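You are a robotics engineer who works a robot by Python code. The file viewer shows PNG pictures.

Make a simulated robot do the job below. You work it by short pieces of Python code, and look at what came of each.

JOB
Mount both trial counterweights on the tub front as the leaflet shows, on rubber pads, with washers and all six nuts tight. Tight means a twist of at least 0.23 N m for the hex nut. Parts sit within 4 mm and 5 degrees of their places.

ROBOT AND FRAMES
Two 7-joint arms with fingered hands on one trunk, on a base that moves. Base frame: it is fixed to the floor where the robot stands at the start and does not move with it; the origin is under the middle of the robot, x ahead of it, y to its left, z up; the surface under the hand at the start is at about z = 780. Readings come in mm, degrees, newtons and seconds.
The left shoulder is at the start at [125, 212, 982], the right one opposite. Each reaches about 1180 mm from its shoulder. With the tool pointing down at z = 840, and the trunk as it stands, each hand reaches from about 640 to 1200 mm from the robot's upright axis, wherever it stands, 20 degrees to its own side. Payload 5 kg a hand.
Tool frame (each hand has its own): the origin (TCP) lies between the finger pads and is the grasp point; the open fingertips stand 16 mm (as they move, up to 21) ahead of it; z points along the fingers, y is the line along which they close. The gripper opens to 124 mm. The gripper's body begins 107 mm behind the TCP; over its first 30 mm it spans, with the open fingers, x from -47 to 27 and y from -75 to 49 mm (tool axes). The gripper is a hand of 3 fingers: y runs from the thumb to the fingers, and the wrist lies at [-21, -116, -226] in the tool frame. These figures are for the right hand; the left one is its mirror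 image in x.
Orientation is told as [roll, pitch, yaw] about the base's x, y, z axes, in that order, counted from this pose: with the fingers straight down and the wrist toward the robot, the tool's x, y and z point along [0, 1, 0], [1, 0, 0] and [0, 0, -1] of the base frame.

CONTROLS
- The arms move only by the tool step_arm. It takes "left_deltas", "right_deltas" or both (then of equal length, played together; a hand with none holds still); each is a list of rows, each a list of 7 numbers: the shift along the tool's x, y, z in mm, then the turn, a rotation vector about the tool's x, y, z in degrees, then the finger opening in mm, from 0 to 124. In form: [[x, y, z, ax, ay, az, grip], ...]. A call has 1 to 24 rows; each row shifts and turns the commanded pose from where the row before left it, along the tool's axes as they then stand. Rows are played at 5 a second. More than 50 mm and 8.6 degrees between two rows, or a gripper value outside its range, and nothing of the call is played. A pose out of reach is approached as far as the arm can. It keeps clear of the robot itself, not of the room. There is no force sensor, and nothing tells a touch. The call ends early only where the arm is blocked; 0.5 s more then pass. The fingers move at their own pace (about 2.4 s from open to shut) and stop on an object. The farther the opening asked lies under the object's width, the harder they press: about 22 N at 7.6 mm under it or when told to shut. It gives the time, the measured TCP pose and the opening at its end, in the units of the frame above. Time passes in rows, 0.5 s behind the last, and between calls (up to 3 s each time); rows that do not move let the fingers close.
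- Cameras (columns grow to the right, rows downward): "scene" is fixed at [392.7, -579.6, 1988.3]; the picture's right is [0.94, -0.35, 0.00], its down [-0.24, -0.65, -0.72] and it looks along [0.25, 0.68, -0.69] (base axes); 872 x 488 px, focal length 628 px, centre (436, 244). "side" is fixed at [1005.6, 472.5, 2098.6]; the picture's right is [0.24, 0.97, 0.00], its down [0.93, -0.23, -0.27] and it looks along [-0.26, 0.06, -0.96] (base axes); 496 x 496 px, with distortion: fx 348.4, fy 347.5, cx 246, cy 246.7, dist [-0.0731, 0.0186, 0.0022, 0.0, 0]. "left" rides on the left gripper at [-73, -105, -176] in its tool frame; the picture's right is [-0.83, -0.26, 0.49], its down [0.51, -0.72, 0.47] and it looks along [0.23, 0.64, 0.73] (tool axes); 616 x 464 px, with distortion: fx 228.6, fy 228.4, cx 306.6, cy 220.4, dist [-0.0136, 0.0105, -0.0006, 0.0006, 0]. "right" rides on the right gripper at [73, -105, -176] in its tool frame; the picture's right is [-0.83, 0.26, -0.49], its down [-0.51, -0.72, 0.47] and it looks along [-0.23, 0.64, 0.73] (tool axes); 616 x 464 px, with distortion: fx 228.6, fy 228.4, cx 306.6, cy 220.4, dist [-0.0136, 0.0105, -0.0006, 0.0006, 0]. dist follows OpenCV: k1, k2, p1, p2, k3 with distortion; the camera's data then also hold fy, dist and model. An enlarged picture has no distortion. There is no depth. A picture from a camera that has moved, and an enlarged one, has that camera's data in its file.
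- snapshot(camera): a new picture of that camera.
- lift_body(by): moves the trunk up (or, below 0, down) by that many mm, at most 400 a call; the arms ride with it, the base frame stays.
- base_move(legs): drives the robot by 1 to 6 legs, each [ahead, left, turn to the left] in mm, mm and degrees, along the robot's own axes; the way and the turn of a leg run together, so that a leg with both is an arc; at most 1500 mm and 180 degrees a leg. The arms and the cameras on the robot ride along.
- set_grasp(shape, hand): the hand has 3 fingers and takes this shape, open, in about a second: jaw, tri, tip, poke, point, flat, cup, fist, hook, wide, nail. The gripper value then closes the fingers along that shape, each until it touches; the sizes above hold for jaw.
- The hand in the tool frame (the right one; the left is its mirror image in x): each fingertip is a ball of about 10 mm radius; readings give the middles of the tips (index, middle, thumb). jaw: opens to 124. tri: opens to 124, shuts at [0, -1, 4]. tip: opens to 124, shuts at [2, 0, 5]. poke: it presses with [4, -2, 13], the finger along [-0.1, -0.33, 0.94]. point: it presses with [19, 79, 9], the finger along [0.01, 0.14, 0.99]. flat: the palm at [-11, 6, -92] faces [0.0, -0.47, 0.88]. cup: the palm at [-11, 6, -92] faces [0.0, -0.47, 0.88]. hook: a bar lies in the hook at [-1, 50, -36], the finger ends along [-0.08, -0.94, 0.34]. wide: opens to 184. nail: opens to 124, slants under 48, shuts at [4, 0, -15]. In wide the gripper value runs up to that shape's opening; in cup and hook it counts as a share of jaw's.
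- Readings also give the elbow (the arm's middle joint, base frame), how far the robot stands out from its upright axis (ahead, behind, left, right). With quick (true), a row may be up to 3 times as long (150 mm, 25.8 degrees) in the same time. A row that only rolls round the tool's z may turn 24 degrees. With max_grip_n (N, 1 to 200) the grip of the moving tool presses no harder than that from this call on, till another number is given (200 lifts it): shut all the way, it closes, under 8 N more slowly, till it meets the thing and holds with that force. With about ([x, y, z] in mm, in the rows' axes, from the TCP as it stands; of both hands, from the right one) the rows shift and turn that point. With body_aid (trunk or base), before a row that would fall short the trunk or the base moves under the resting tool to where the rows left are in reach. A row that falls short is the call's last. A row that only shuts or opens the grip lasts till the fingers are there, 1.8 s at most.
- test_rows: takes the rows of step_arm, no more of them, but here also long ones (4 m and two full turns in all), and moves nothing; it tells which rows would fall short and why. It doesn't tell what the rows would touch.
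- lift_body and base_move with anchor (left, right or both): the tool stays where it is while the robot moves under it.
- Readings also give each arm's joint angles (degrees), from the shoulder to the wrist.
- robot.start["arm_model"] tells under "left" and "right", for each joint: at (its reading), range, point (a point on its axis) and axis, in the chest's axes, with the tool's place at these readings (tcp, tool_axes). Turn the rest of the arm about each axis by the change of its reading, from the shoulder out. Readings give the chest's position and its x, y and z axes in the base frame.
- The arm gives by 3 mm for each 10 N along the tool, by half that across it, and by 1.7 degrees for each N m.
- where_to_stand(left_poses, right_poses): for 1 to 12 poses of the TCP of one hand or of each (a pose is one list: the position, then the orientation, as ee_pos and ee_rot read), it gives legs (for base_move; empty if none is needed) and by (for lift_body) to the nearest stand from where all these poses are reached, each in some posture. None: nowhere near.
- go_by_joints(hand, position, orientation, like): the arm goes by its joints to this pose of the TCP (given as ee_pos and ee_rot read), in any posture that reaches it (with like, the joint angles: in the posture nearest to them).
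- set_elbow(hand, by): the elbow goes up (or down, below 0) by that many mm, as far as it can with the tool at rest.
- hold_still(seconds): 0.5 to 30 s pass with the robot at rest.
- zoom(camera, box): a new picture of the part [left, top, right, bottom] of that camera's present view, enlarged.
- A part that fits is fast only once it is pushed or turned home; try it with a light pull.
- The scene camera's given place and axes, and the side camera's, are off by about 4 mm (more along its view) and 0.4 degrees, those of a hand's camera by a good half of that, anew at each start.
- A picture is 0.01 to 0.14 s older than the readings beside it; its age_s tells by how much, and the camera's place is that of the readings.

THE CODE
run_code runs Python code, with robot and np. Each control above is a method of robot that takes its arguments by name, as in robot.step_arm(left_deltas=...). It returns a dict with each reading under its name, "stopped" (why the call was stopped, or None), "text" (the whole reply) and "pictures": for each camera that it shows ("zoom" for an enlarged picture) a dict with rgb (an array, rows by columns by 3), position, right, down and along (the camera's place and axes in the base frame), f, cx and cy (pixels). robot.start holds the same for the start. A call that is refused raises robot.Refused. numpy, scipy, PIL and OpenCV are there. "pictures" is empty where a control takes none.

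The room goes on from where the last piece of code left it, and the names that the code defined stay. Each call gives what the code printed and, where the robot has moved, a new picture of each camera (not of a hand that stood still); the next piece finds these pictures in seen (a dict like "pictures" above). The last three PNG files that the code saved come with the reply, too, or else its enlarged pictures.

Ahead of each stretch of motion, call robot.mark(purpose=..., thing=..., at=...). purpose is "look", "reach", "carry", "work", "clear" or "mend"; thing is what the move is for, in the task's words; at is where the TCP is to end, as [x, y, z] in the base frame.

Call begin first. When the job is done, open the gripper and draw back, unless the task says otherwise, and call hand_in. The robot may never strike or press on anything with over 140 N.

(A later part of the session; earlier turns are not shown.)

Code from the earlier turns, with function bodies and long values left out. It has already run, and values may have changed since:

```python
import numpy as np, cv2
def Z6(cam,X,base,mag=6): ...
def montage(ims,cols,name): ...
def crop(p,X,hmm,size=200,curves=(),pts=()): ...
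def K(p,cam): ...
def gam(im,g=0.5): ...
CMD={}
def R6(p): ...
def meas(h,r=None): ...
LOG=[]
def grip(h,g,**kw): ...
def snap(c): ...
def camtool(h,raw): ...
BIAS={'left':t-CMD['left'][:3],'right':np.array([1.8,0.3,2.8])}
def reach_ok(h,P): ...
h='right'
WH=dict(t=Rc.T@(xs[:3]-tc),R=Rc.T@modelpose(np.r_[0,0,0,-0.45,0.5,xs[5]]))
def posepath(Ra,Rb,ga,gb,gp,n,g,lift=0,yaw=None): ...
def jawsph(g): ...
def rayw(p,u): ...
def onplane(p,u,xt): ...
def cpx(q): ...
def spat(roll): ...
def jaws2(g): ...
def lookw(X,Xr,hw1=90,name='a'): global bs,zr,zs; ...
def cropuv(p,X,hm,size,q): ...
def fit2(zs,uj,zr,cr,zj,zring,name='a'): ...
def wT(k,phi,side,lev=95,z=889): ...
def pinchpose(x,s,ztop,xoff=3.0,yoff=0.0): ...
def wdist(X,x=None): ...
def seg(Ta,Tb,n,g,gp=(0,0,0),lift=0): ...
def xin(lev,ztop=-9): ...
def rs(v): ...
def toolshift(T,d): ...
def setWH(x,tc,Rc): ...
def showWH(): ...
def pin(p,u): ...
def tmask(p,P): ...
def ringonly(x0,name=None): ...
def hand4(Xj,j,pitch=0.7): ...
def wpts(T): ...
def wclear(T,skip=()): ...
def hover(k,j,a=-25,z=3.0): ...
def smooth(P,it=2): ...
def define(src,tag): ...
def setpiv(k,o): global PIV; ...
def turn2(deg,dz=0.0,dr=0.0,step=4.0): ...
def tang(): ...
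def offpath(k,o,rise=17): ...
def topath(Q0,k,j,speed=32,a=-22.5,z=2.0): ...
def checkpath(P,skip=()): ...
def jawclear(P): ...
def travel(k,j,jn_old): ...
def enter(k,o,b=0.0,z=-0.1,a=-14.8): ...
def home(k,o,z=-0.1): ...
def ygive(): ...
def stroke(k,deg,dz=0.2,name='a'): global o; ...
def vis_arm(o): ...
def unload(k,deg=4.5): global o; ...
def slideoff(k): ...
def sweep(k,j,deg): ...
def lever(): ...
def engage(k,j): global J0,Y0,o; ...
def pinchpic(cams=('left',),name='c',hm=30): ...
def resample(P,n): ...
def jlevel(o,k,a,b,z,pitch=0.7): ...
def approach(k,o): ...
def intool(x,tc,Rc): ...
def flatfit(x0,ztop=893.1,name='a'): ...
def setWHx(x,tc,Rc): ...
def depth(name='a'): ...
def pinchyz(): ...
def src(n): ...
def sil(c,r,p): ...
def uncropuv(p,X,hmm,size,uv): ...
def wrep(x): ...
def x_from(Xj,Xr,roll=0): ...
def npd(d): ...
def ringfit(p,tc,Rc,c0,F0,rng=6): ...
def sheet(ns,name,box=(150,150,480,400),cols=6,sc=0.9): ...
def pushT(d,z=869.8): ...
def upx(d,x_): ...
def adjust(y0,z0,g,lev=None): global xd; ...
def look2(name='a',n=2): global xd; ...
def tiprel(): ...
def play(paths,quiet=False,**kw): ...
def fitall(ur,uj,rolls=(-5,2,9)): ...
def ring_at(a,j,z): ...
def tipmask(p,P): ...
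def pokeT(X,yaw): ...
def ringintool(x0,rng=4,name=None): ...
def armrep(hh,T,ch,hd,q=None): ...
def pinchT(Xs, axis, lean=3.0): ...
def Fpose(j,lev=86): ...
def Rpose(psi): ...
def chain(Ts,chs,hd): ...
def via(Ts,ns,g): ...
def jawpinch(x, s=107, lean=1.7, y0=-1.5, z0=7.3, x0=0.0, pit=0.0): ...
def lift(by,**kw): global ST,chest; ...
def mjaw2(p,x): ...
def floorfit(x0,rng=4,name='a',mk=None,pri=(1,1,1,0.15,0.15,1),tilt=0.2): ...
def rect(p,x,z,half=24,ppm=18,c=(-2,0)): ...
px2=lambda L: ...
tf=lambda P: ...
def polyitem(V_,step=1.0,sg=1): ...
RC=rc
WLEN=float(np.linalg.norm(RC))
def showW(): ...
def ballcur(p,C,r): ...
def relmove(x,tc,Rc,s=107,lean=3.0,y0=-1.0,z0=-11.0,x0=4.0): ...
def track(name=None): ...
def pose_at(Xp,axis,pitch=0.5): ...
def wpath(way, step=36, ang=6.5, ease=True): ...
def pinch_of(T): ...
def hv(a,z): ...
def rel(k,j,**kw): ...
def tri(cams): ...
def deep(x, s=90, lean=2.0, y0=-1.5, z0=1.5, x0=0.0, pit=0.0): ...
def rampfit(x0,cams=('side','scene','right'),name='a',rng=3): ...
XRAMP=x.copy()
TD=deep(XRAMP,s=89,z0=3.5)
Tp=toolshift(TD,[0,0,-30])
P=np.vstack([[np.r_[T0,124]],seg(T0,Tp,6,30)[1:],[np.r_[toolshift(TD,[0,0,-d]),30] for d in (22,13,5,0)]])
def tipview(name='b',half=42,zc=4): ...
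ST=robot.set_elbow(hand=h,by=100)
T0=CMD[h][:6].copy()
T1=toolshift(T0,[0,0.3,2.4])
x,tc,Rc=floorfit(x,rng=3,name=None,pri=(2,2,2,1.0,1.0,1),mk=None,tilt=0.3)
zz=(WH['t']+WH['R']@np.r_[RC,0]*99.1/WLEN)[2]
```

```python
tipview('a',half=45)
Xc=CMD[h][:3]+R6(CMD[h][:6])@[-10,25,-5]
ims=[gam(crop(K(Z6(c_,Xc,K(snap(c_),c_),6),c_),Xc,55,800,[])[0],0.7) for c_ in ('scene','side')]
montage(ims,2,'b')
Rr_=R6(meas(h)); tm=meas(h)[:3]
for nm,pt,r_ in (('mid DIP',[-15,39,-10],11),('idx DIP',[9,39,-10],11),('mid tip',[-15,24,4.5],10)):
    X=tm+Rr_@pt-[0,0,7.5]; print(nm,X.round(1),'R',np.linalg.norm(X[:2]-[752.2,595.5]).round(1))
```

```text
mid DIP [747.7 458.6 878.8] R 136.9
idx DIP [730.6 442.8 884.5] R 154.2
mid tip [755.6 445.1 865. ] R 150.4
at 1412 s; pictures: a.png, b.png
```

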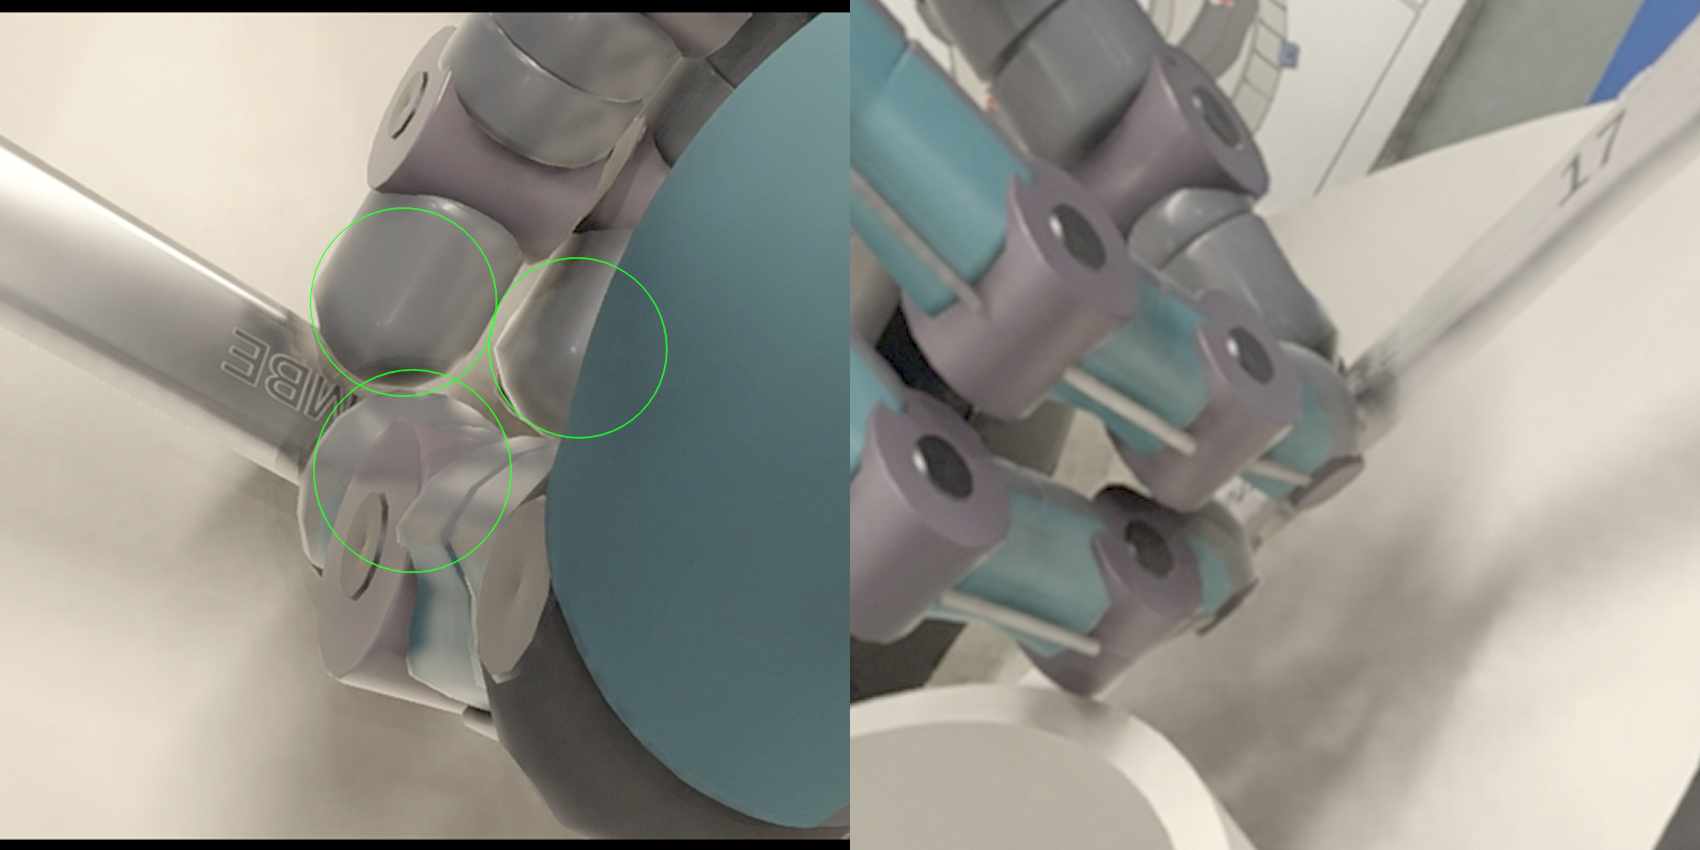

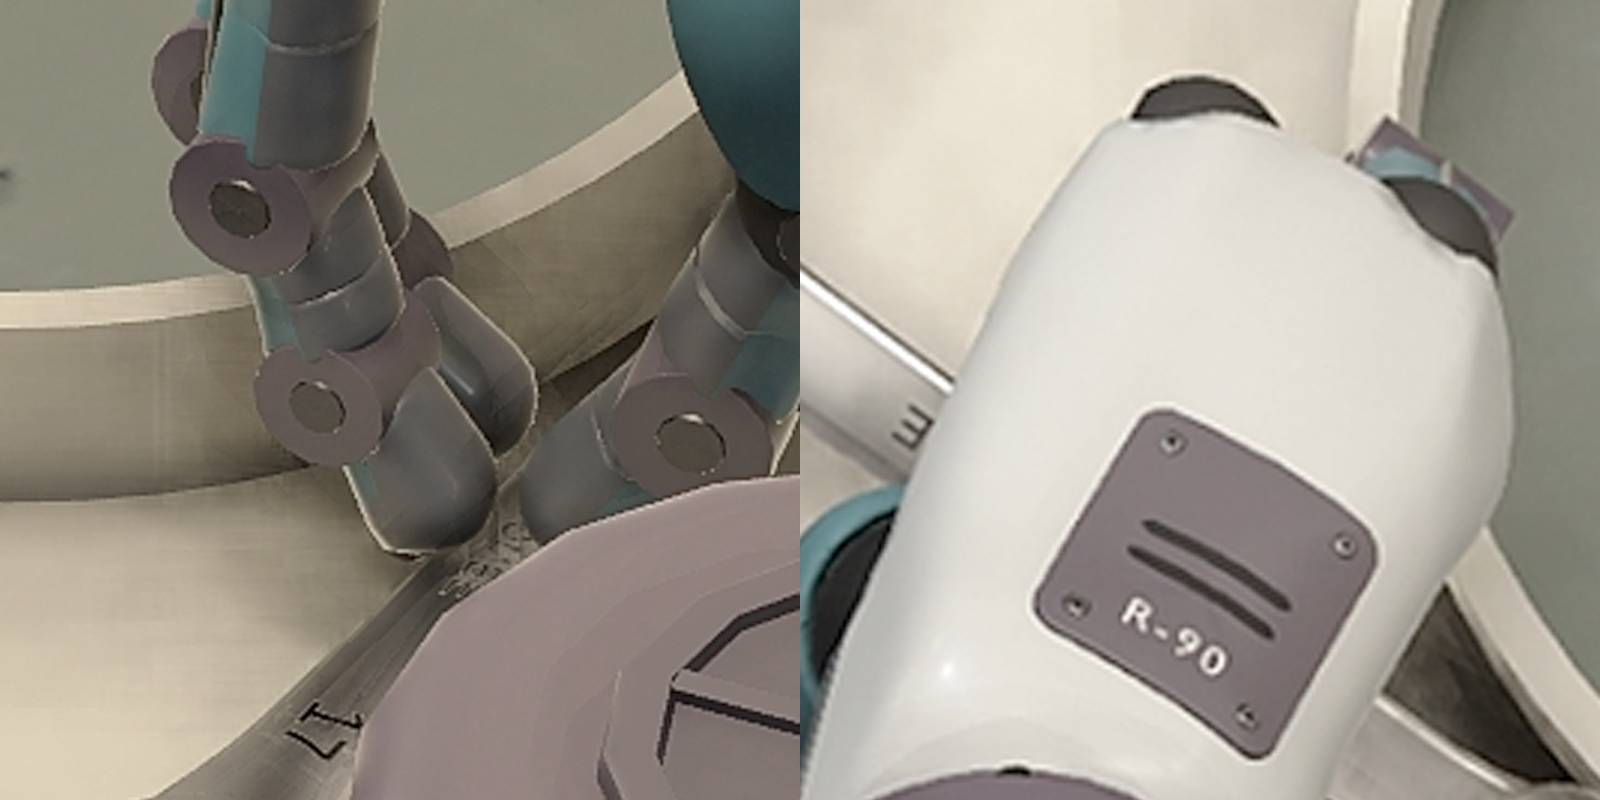

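```python
def collarclear(T,ytip):
    R=R6(T[:6]); t=np.linspace(0,2*np.pi,36); best=99
    for xx in (-25.5,-20,-15,-5):
        for cy,cz,r_ in ((ytip+15.5,-10,10),(ytip+22,-24,9.5),(ytip+8,-3,9.5)):
            Q=np.c_[np.full(36,xx),cy+r_*np.cos(t),cz+r_*np.sin(t)]@R.T+T[:3]+BIAS[h]; dr=np.linalg.norm(Q[:,:2]-[752.2,595.5],axis=1)-128; dz=Q[:,2]-874.5
            best=min(best,np.where((dr>0)&(dz>0),np.hypot(dr,dz),np.maximum(dr,dz)).min())
    return round(float(best),1)
T0=CMD[h][:6].copy(); print('was',collarclear(T0,22),[ (s_,collarclear(toolshift(T0,[s_-89,0,0]),22)) for s_ in (96,101,104)])
robot.mark(purpose='mend',thing='wrench',at=[float(v) for v in toolshift(T0,[13,0,0])[:3].round(0)])
Tu=toolshift(T0,[0,0,-10])
play({h:np.array([np.r_[T0,22],np.r_[toolshift(T0,[0,0,-5]),30],np.r_[Tu,30],np.r_[Tu,30],np.r_[toolshift(Tu,[5,0,0]),30],np.r_[toolshift(Tu,[11,0,1]),30],np.r_[toolshift(Tu,[13,0,4]),30]])},max_grip_n=7)
x,tc,Rc=floorfit(x,rng=4,name='a',pri=(2,2,2,1.0,1.0,1),mk=None,tilt=0.3); setWH(x,tc,Rc); showW()
```

```text
was -1.6 [(96, 2.9), (101, 6.7), (104, 9.0)]
t 1414.3 right at [753.3  407.9  881.4  -10.52   9.6  133.16] err [ 0.04 -1.27 -0.42  0.04 -0.1   0.26] grip 29.7 tips [[7.6, 23.7, 5.5], [-14.5, 25.0, 5.6], [0.7, -25.7, 3.8]] q [102.3, 20.4, -95.5, 59.5, 125.0, -79.0, -73.6] elbow [657.8, 13.4, 1197.6]
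wrench [ 691.16  349.67  895.32  -12.63    7.68 -121.15] fit 0.70 [0.85, 0.75] in tool jaw [87.24 -0.91  6.37] ring [-101.34    0.02    4.25] tc [753.66 409.04 880.39]
   lever 87.2 plane at pinch y -0.55 z 6.78 | droop(jaw down) -0.27 swivel -0.24 roll 2.7
at 1414 s; pictures: scene, right, side, a.png
```

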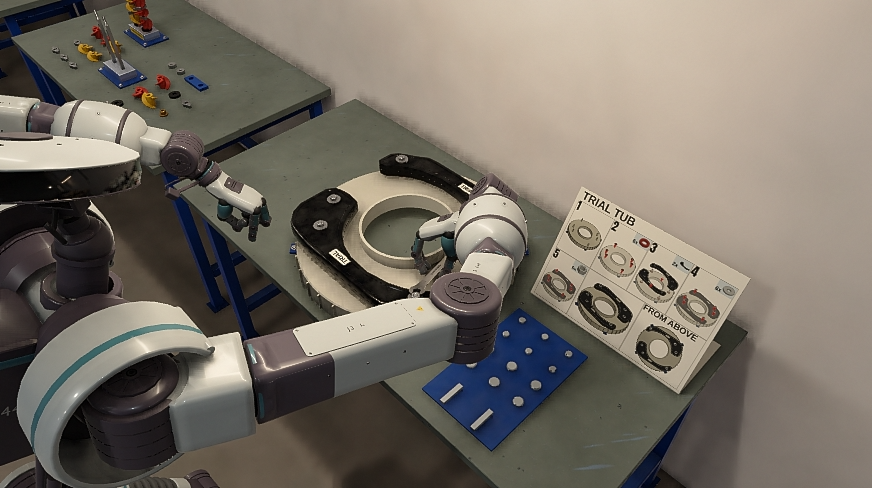

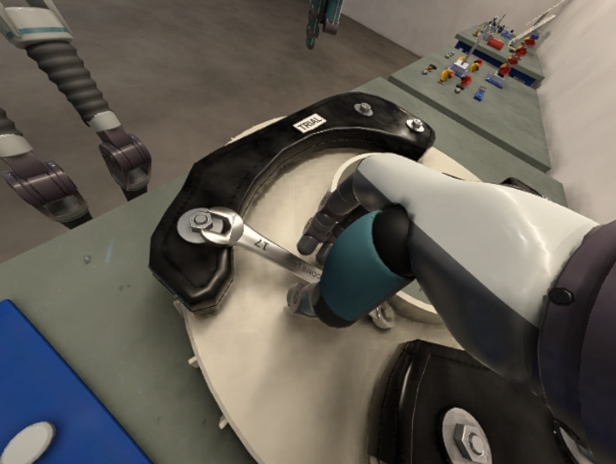

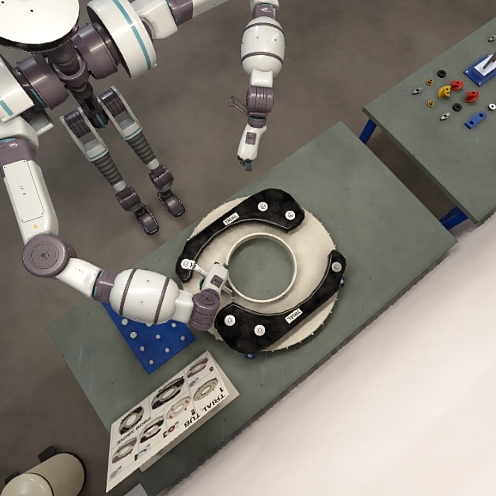

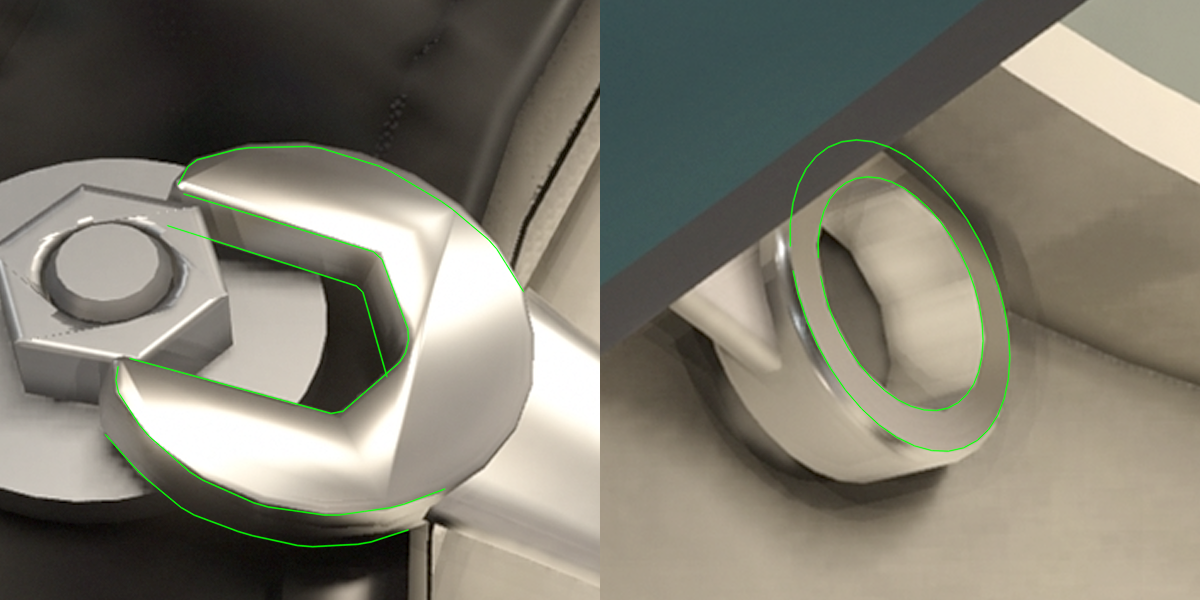

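```python
robot.mark(purpose='reach',thing='wrench',at=[float(v) for v in toolshift(CMD[h],[0,0,6])[:3].round(0)])
T0=CMD[h][:6].copy(); T1=toolshift(T0,[0,0.5,6.0]); print(collarclear(T1,22.5))
play({h:np.array([np.r_[T0,30],np.r_[0.4*T0+0.6*T1,26],np.r_[T1,26]])},max_grip_n=7)
x,tc,Rc=floorfit(x,rng=3,name=None,pri=(2,2,2,1.0,1.0,1),mk=None,tilt=0.3); setWH(x,tc,Rc); showW()
zz=(WH['t']+WH['R']@np.r_[RC,0]*87.2/WLEN)[2]
assert -0.1<zz<1.8,zz
grip(h,0,max_grip_n=7)
x,tc,Rc=floorfit(x,rng=3,name='a',pri=(2,2,2,2,2,1),mk=None,tilt=0.5); setWH(x,tc,Rc); showW()
tipview(half=32)
```

```text
6.8
t 1415.2 right at [751.9  407.6  876.2  -10.52   9.6  133.16] err [-0.02 -0.84  0.2   0.04 -0.1   0.26] grip 26.2 tips [[7.6, 21.9, 4.9], [-15.1, 21.2, 5.3], [0.1, -23.1, 2.9]] q [101.9, 20.5, -95.5, 59.6, 124.7, -78.7, -73.7] elbow [657.4, 13.5, 1193.1]
wrench [ 691.79  349.71  897.54  -12.52    7.82 -121.07] fit 0.71 [0.87, 0.72] in tool jaw [86.65 -1.89 -0.14] ring [-101.93   -1.05   -2.43] tc [751.99 408.34 876.29]
   lever 86.7 plane at pinch y -1.57 z 0.18 | droop(jaw down) -0.21 swivel -0.21 roll 2.6
t 1416.5 right at [752.9  410.8  887.8  -10.09   9.32 133.08] err [ 0.98  2.36 11.8   0.47 -0.38  0.18] grip 1.6 tips [[8.7, 10.7, 6.5], [-17.1, 11.6, 6.5], [0.3, -15.5, 3.5]] q [102.4, 20.4, -95.2, 59.6, 124.9, -78.9, -73.6] elbow [658.6, 14.2, 1198.8]
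wrench [ 692.31  349.91  901.82  -13.26    7.14 -121.57] fit 0.72 [0.86, 0.76] in tool jaw [86.99 -4.02  6.46] ring [-101.6    -5.05    5.25] tc [752.47 411.53 887.38]
   lever 87.0 plane at pinch y -4.59 z 7.28 | droop(jaw down) -0.54 swivel 0.37 roll 3.7
at 1416 s; pictures: scene, right, side, a.png, b.png
```

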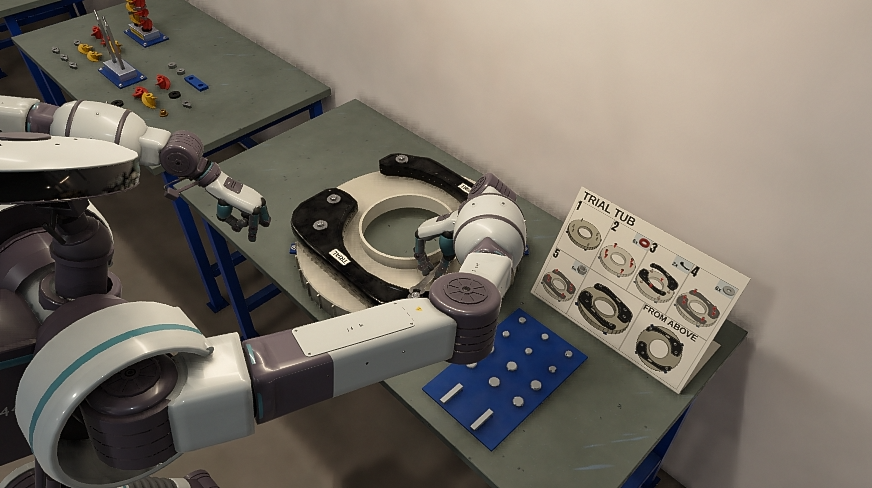

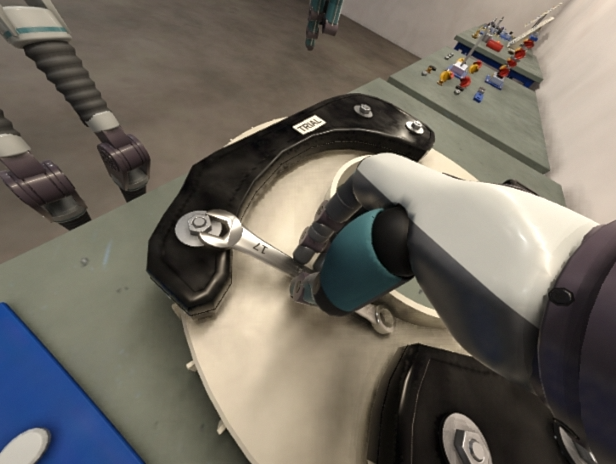

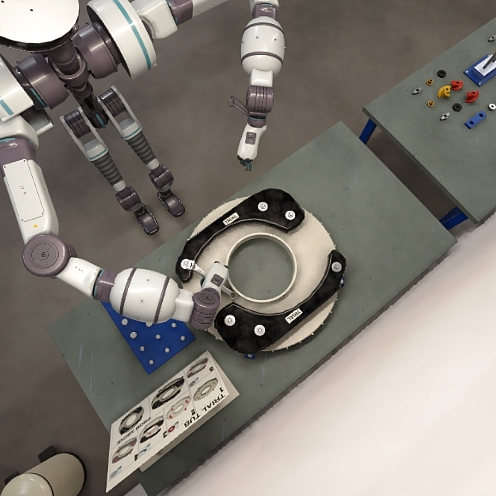

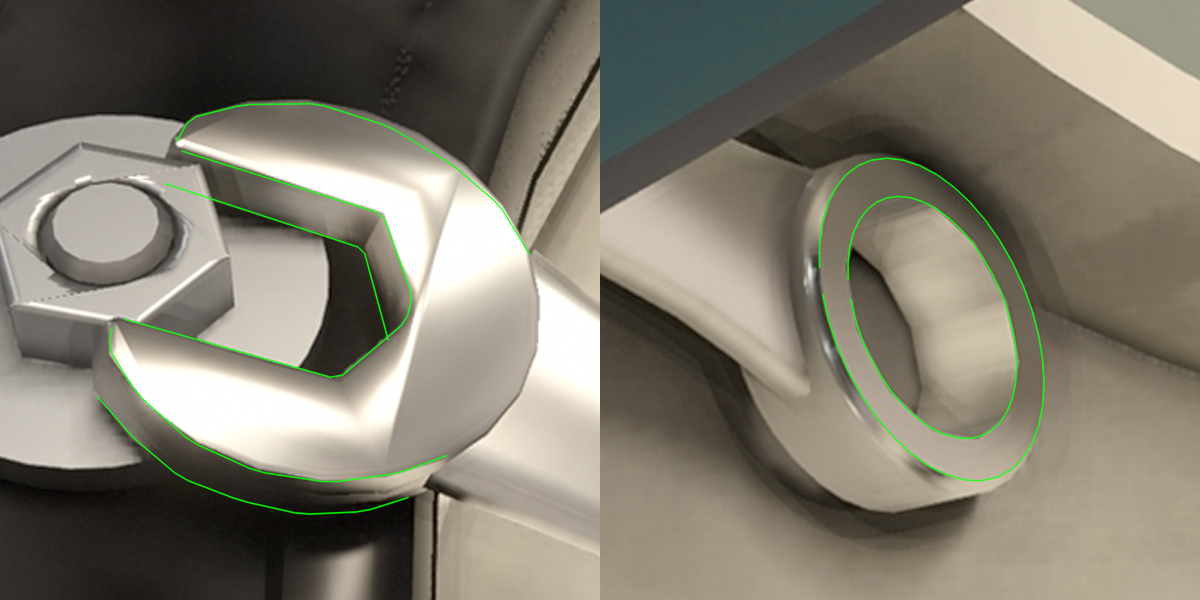

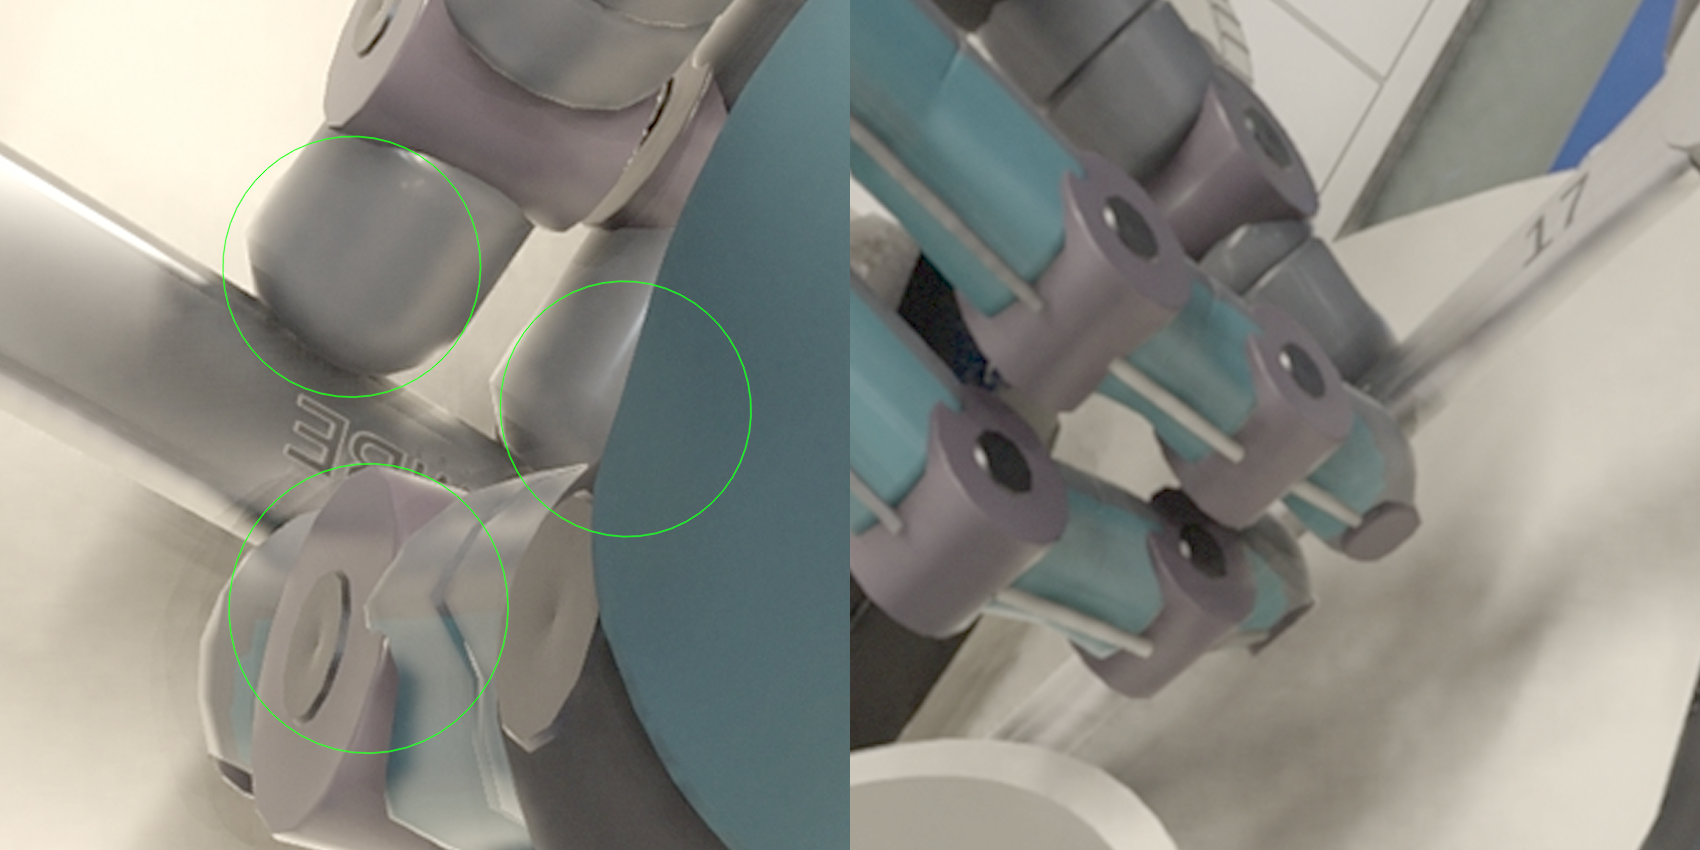

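```python
for i in list(range(259,264))+list(range(291,298))+list(range(299,308))+list(range(len(LOG)-5,len(LOG))):
    hh,c_,m_,st=LOG[i]; ft=np.array(st['right_fingertips']); print(i,st['t'],st['right_shape'],'c%.0f'%c_[6],'w',st['right_grip_width'],ft.tolist(),'err',(m_[:3]-c_[:3]).round(1))
raw=snap(h); print({k:v for k,v in raw.items() if k not in('rgb',)})
r=robot.snapshot(camera=h); print([k for k in r.keys()]); print(r['text'][:600])
x,tc,Rc=floorfit(XRAMP,rng=4,name='a',pri=(2,2,2,2,2,1),mk=None,tilt=0.5); setWH(x,tc,Rc); showW()
import dis; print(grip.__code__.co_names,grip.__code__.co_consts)
```

```text
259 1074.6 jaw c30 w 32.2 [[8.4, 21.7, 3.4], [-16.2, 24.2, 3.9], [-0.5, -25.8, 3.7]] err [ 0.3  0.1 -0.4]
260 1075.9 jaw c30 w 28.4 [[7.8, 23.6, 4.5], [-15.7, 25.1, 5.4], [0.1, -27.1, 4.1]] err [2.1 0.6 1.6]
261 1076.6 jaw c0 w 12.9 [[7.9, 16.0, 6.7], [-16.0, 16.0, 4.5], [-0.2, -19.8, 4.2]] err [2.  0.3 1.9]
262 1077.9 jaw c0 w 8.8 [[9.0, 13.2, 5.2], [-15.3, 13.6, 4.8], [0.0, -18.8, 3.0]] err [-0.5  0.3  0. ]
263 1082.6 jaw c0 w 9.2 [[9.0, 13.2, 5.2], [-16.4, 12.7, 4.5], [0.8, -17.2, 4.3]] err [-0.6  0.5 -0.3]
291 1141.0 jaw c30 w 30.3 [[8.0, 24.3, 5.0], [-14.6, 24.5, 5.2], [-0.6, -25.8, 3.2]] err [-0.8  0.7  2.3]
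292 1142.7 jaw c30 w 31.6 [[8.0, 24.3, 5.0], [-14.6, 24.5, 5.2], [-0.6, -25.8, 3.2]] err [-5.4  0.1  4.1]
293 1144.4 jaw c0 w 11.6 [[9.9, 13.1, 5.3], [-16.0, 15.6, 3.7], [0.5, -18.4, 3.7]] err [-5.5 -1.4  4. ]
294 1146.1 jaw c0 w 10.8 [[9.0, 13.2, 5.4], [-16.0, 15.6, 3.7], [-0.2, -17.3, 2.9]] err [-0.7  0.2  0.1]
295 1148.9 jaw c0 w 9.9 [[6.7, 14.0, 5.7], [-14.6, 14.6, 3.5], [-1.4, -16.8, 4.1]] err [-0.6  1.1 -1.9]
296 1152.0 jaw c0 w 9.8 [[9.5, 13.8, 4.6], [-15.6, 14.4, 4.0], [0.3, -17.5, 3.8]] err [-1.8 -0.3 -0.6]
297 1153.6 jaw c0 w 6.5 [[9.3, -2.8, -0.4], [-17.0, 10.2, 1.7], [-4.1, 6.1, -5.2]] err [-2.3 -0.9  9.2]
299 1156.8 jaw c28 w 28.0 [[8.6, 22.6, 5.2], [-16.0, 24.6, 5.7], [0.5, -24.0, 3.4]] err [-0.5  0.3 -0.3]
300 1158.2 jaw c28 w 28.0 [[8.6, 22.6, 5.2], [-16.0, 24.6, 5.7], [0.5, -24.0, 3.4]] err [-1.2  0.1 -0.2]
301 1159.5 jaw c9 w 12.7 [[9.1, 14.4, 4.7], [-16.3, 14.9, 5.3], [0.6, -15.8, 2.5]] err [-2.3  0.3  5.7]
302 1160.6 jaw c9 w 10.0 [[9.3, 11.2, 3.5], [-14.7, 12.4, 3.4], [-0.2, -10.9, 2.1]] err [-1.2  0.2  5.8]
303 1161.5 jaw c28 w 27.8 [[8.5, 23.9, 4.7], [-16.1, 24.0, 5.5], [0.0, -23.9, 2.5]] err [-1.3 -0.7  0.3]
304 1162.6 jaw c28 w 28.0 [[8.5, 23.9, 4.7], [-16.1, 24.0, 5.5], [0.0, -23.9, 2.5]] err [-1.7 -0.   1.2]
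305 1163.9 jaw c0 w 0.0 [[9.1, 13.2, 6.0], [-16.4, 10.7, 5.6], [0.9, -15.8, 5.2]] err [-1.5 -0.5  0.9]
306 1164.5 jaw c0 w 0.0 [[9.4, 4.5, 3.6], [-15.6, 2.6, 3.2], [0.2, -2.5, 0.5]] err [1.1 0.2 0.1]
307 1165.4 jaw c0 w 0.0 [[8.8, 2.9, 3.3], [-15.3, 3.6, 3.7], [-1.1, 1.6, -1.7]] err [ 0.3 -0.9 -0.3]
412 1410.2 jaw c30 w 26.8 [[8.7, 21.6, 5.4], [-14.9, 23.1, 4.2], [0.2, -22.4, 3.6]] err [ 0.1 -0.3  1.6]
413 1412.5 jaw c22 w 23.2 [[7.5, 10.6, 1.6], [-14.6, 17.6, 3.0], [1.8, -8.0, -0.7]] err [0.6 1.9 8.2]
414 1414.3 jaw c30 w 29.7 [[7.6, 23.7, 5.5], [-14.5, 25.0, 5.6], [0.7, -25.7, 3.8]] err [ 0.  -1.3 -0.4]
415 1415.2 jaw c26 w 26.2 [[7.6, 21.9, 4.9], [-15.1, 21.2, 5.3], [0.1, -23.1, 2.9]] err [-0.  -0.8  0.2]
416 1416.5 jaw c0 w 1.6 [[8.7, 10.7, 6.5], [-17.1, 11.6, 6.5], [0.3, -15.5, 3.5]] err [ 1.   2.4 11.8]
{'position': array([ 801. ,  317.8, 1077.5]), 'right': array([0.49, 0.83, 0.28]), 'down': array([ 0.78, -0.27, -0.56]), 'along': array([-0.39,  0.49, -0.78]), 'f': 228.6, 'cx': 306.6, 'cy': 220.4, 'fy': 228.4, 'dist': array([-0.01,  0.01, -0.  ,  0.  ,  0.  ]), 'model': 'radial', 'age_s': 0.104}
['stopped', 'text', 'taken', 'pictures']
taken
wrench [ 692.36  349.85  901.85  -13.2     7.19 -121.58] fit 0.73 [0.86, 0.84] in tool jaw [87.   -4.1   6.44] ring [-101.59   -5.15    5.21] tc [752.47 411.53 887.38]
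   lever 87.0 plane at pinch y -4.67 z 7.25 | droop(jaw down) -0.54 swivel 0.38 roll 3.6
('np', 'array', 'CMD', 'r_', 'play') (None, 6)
at 1416 s; pictures: a.png
```

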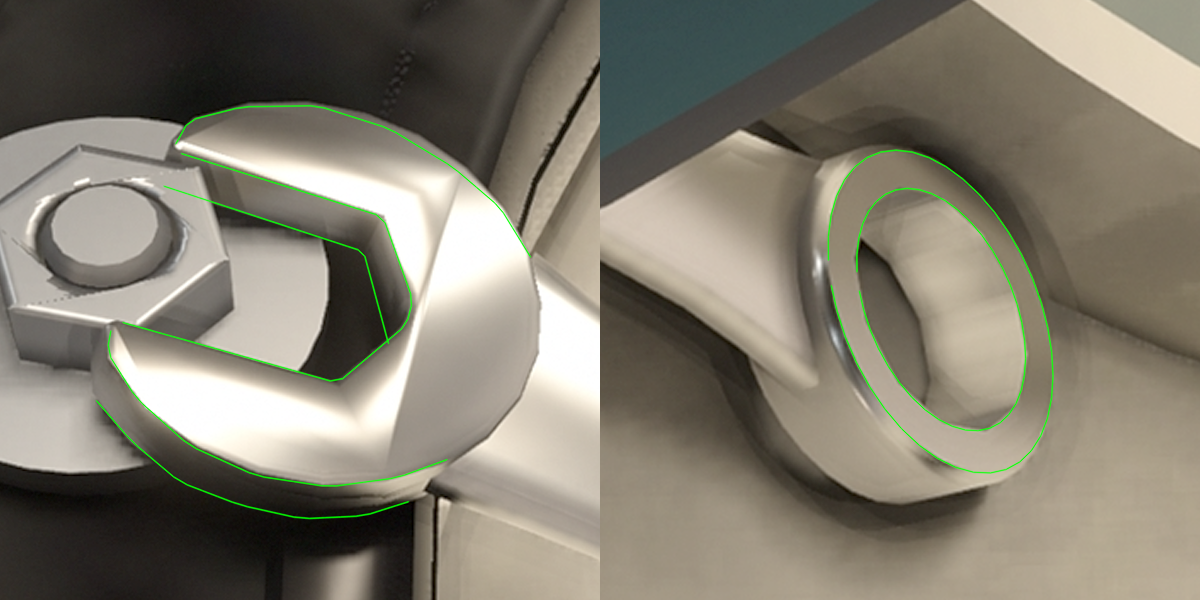

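```python
robot.mark(purpose='mend',thing='wrench',at=[float(v) for v in toolshift(CMD[h],[2,0,19])[:3].round(0)])
T0=CMD[h][:6].copy()
play({h:np.array([np.r_[T0,0],np.r_[toolshift(T0,[0,0,-14]),30],np.r_[toolshift(T0,[0,0,-23]),40],np.r_[toolshift(T0,[0,0,-29]),50]])},max_grip_n=7)
ST=robot.set_grasp(shape='nail',hand=h); CMD[h][6]=124
x,tc,Rc=rampfit(XRAMP,name='a',rng=4); XRAMP=x.copy()
TD=deep(x,s=107,lean=3.3,y0=-1.0,z0=-19.0,x0=4.3); print(TD,TD-CMD[h][:6])
def clear2(T,ytip):
    R=R6(T[:6]); t=np.linspace(0,2*np.pi,36); best=99
    for xx in (-6,0,6,14):
        for cy,cz,r_ in ((ytip,-15,10),(ytip+20,-15,10.5),(ytip+27,-30,10),(ytip+33,-46,12)):
            Q=np.c_[np.full(36,xx),cy+r_*np.cos(t),cz+r_*np.sin(t)]@R.T+T[:3]+BIAS[h]; dr=np.linalg.norm(Q[:,:2]-[752.2,595.5],axis=1)-128; dz=Q[:,2]-874.5
            best=min(best,np.where((dr>0)&(dz>0),np.hypot(dr,dz),np.maximum(dr,dz)).min())
    return round(float(best),1)
print('collar clearance',clear2(TD,24))
```

```text
t 1417.7 right at [757.5  413.   904.8  -10.58   9.41 133.04] err [ 0.72 -0.73  0.71 -0.01 -0.29  0.14] grip 41.4 tips [[7.3, 32.0, 4.8], [-15.0, 31.7, 4.8], [-0.1, -32.5, 3.8]] q [103.3, 20.2, -94.1, 59.4, 124.7, -80.5, -72.5] elbow [660.5, 16.4, 1208.0]
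   side jaw 0.92 [-0.4 -1.   0.2]
   side ring 0.85 [ 0.4 -2.4 -0.1]
   scene jaw 0.87 [-0.1 -0.3 -0.3]
   scene ring 0.47 [-0.3 -2.9 -2.8]
   right jaw 0.86 [-0.4 -1.5  0. ]
   right ring 0.56 [ 0.1 -2.1 -1.3]
wrench [ 690.54  349.01  896.76  -12.78    7.59 -121.75] roll 4.3 axis 222.4 slope 14.3 fit 0.60 ring [825.8 473.  853.2]
[748.66 402.21 856.69 -10.34   9.86 132.55] [ -8.11 -11.52 -47.4    0.23   0.16  -0.35]
collar clearance 17.6
at 1419 s; pictures: scene, right, side, a.png
```

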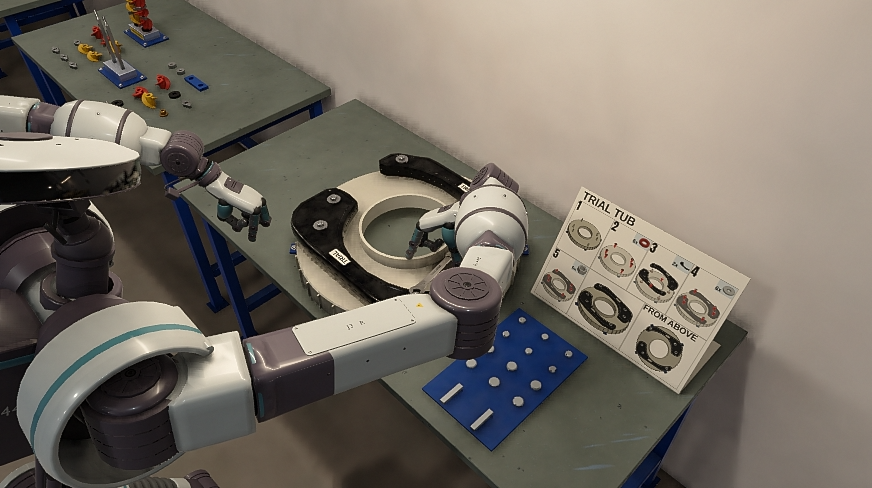

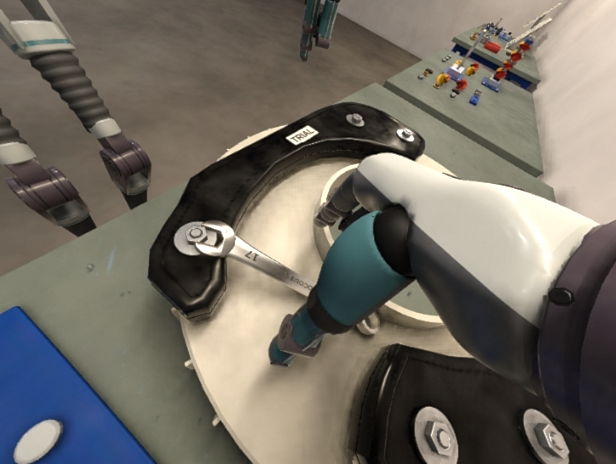

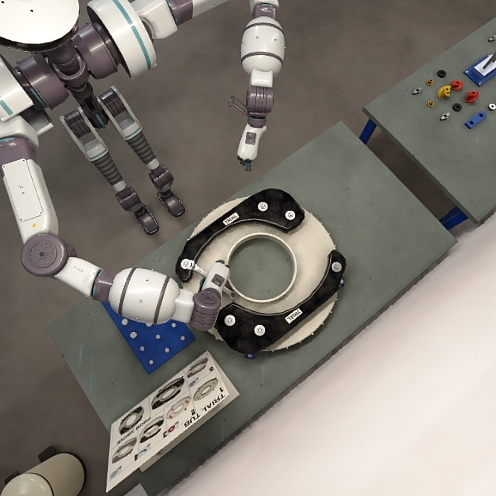

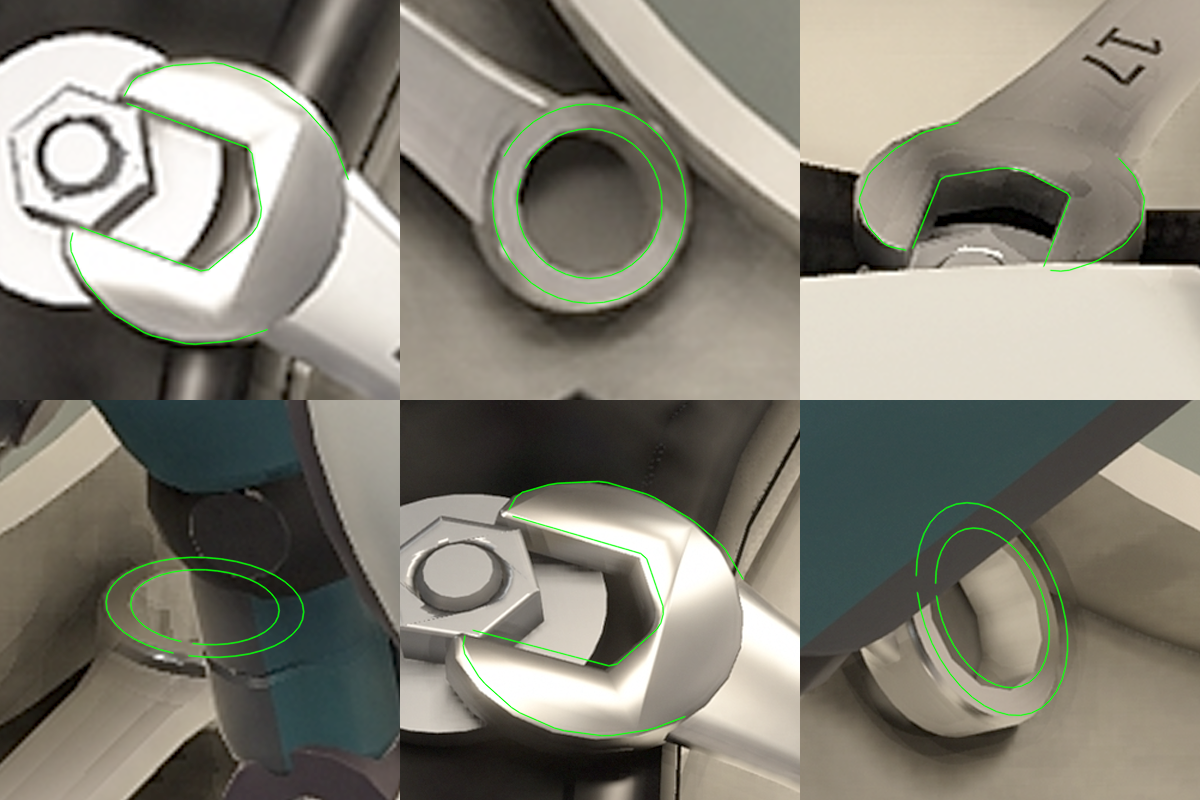

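```python
robot.mark(purpose='reach',thing='wrench',at=[float(v) for v in TD[:3].round(0)])
T0=CMD[h][:6].copy(); T1=toolshift(TD,[0,0,-1.5])
P=np.vstack([[np.r_[T0,124],np.r_[T0,29]],seg(T0,T1,6,29)[1:]]); reach_ok(h,P)
play({h:P},max_grip_n=7)
x,tc,Rc=floorfit(XRAMP,rng=4,name='a',pri=(2,2,2,1.0,1.0,1),mk=tmask,tilt=0.3); setWH(x,tc,Rc); showWH()
tipview(half=36,zc=-15)
```

```text
t 1422.5 right at [748.7  401.9  857.4  -10.5    9.5  132.54] err [-0.22 -0.58 -0.74 -0.16 -0.36 -0.01] grip 30.1 tips [[4.6, 25.5, -14.9], [-13.1, -4.8, -56.9], [2.6, -24.9, -17.4]] q [100.9, 21.1, -96.0, 60.2, 124.4, -77.3, -73.9] elbow [658.8, 7.0, 1188.2]
wrench [ 690.7   348.92  896.79  -12.98    7.68 -121.72] fit 0.74 [0.87, 0.84] in tool jaw [ 85.72  -1.75 -18.64] ring [-102.85   -1.5   -20.98] tc [747.73 402.87 857.59]
   lever 81.2 top at pinch y -1.73 z -17.96 | droop(jaw down) -0.2 swivel -0.0 roll 3.1
at 1423 s; pictures: scene, right, side, a.png, b.png
```

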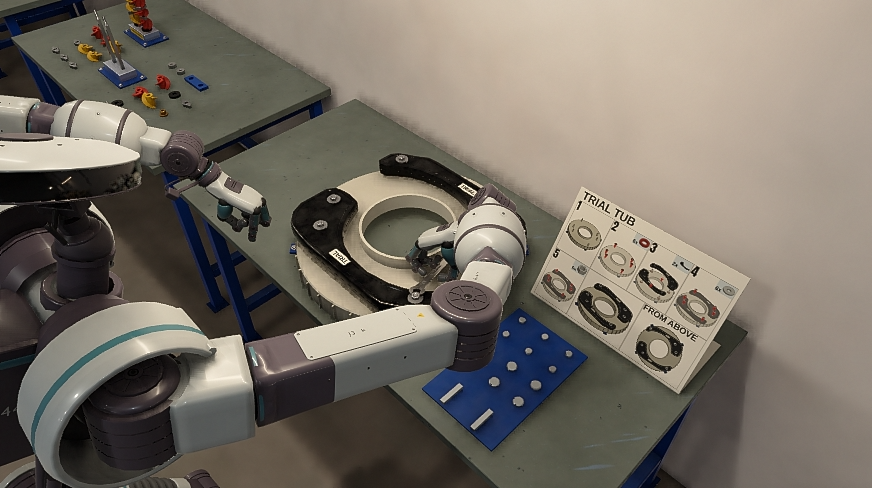

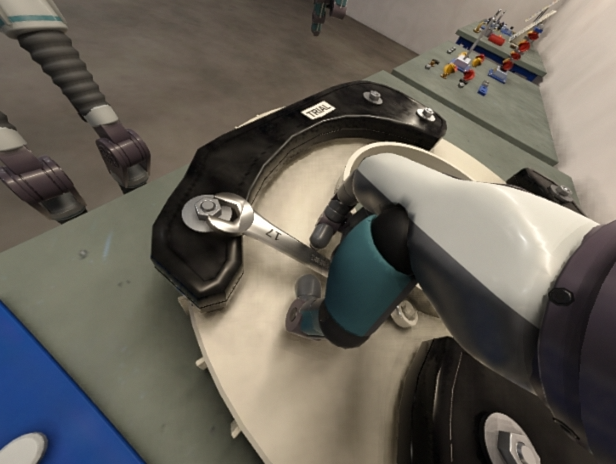

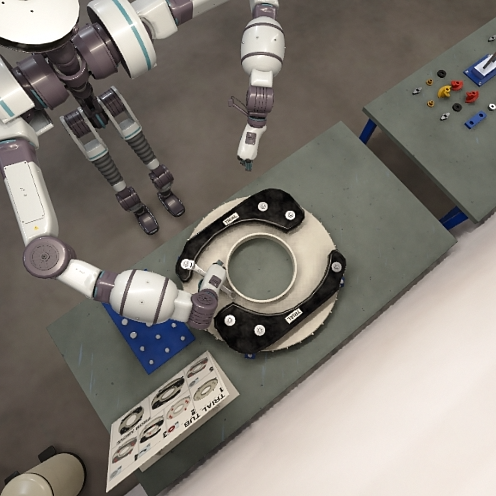

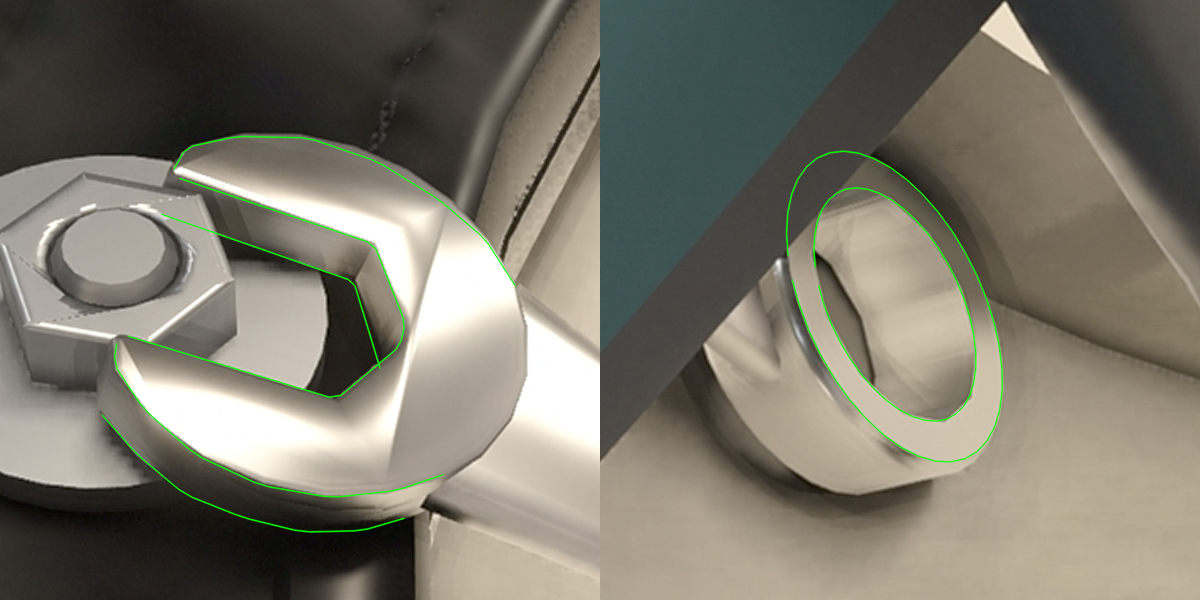

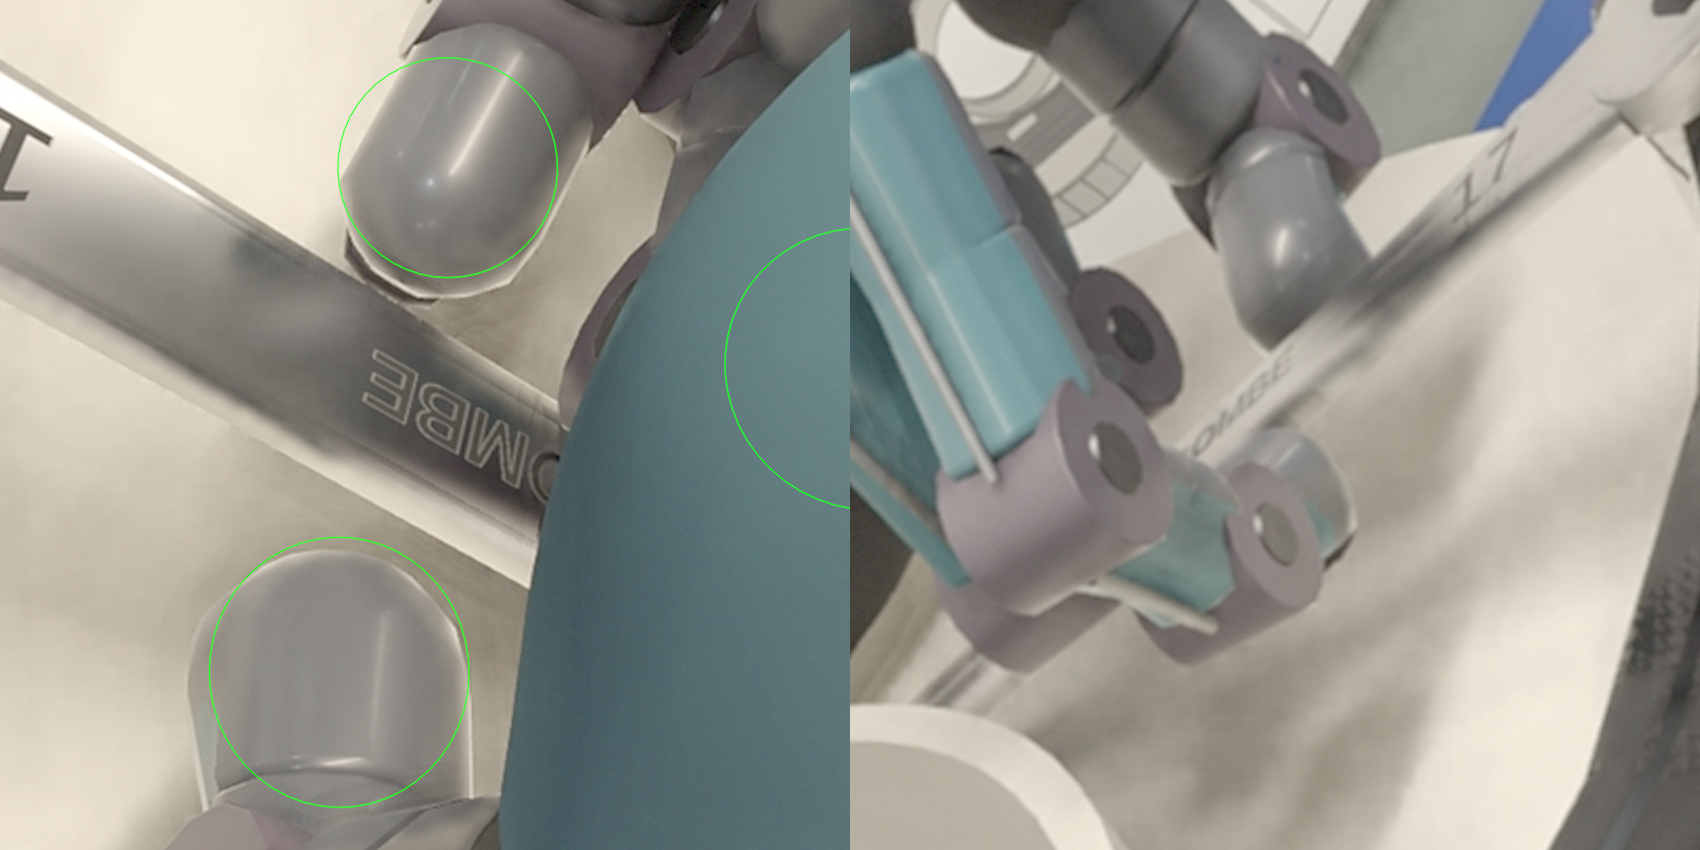

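```python
T0=CMD[h][:6].copy(); T1=toolshift(T0,[0,-1.2,0])
play({h:np.array([np.r_[T0,29],np.r_[T1,24]])},max_grip_n=7)
grip(h,0,max_grip_n=7)
x,tc,Rc=floorfit(x,rng=4,name='a',pri=(2,2,2,2,2,1),mk=tmask,tilt=0.5); setWH(x,tc,Rc); showWH()
tipview(half=30,zc=-15)
```

```text
t 1423.2 right at [750.3  401.9  857.5  -10.5    9.5  132.54] err [ 0.57  0.31 -0.66 -0.16 -0.36 -0.01] grip 26.9 tips [[4.1, 22.7, -15.3], [-12.7, -4.7, -57.3], [3.4, -24.2, -17.2]] q [100.9, 21.1, -95.9, 60.0, 124.4, -77.5, -74.1] elbow [658.8, 7.0, 1188.2]
t 1424.6 right at [749.7  404.9  864.5  -10.01   9.95 132.31] err [-0.03  3.31  6.34  0.33  0.09 -0.24] grip 4.6 tips [[5.9, 11.2, -13.4], [-13.3, -4.3, -56.0], [2.8, -17.8, -15.7]] q [101.2, 21.0, -95.5, 59.9, 124.8, -77.7, -73.9] elbow [657.8, 6.6, 1188.9]
wrench [ 691.2   348.72  900.07  -12.55    8.09 -123.11] fit 0.61 [0.83, 0.52] in tool jaw [ 86.93  -2.42 -13.63] ring [-101.62   -6.13  -15.74] tc [749.58 404.86 865.61]
   lever 82.4 top at pinch y -4.13 z -12.84 | droop(jaw down) -0.3 swivel 1.2 roll 3.0
at 1425 s; pictures: scene, right, side, a.png, b.png
```

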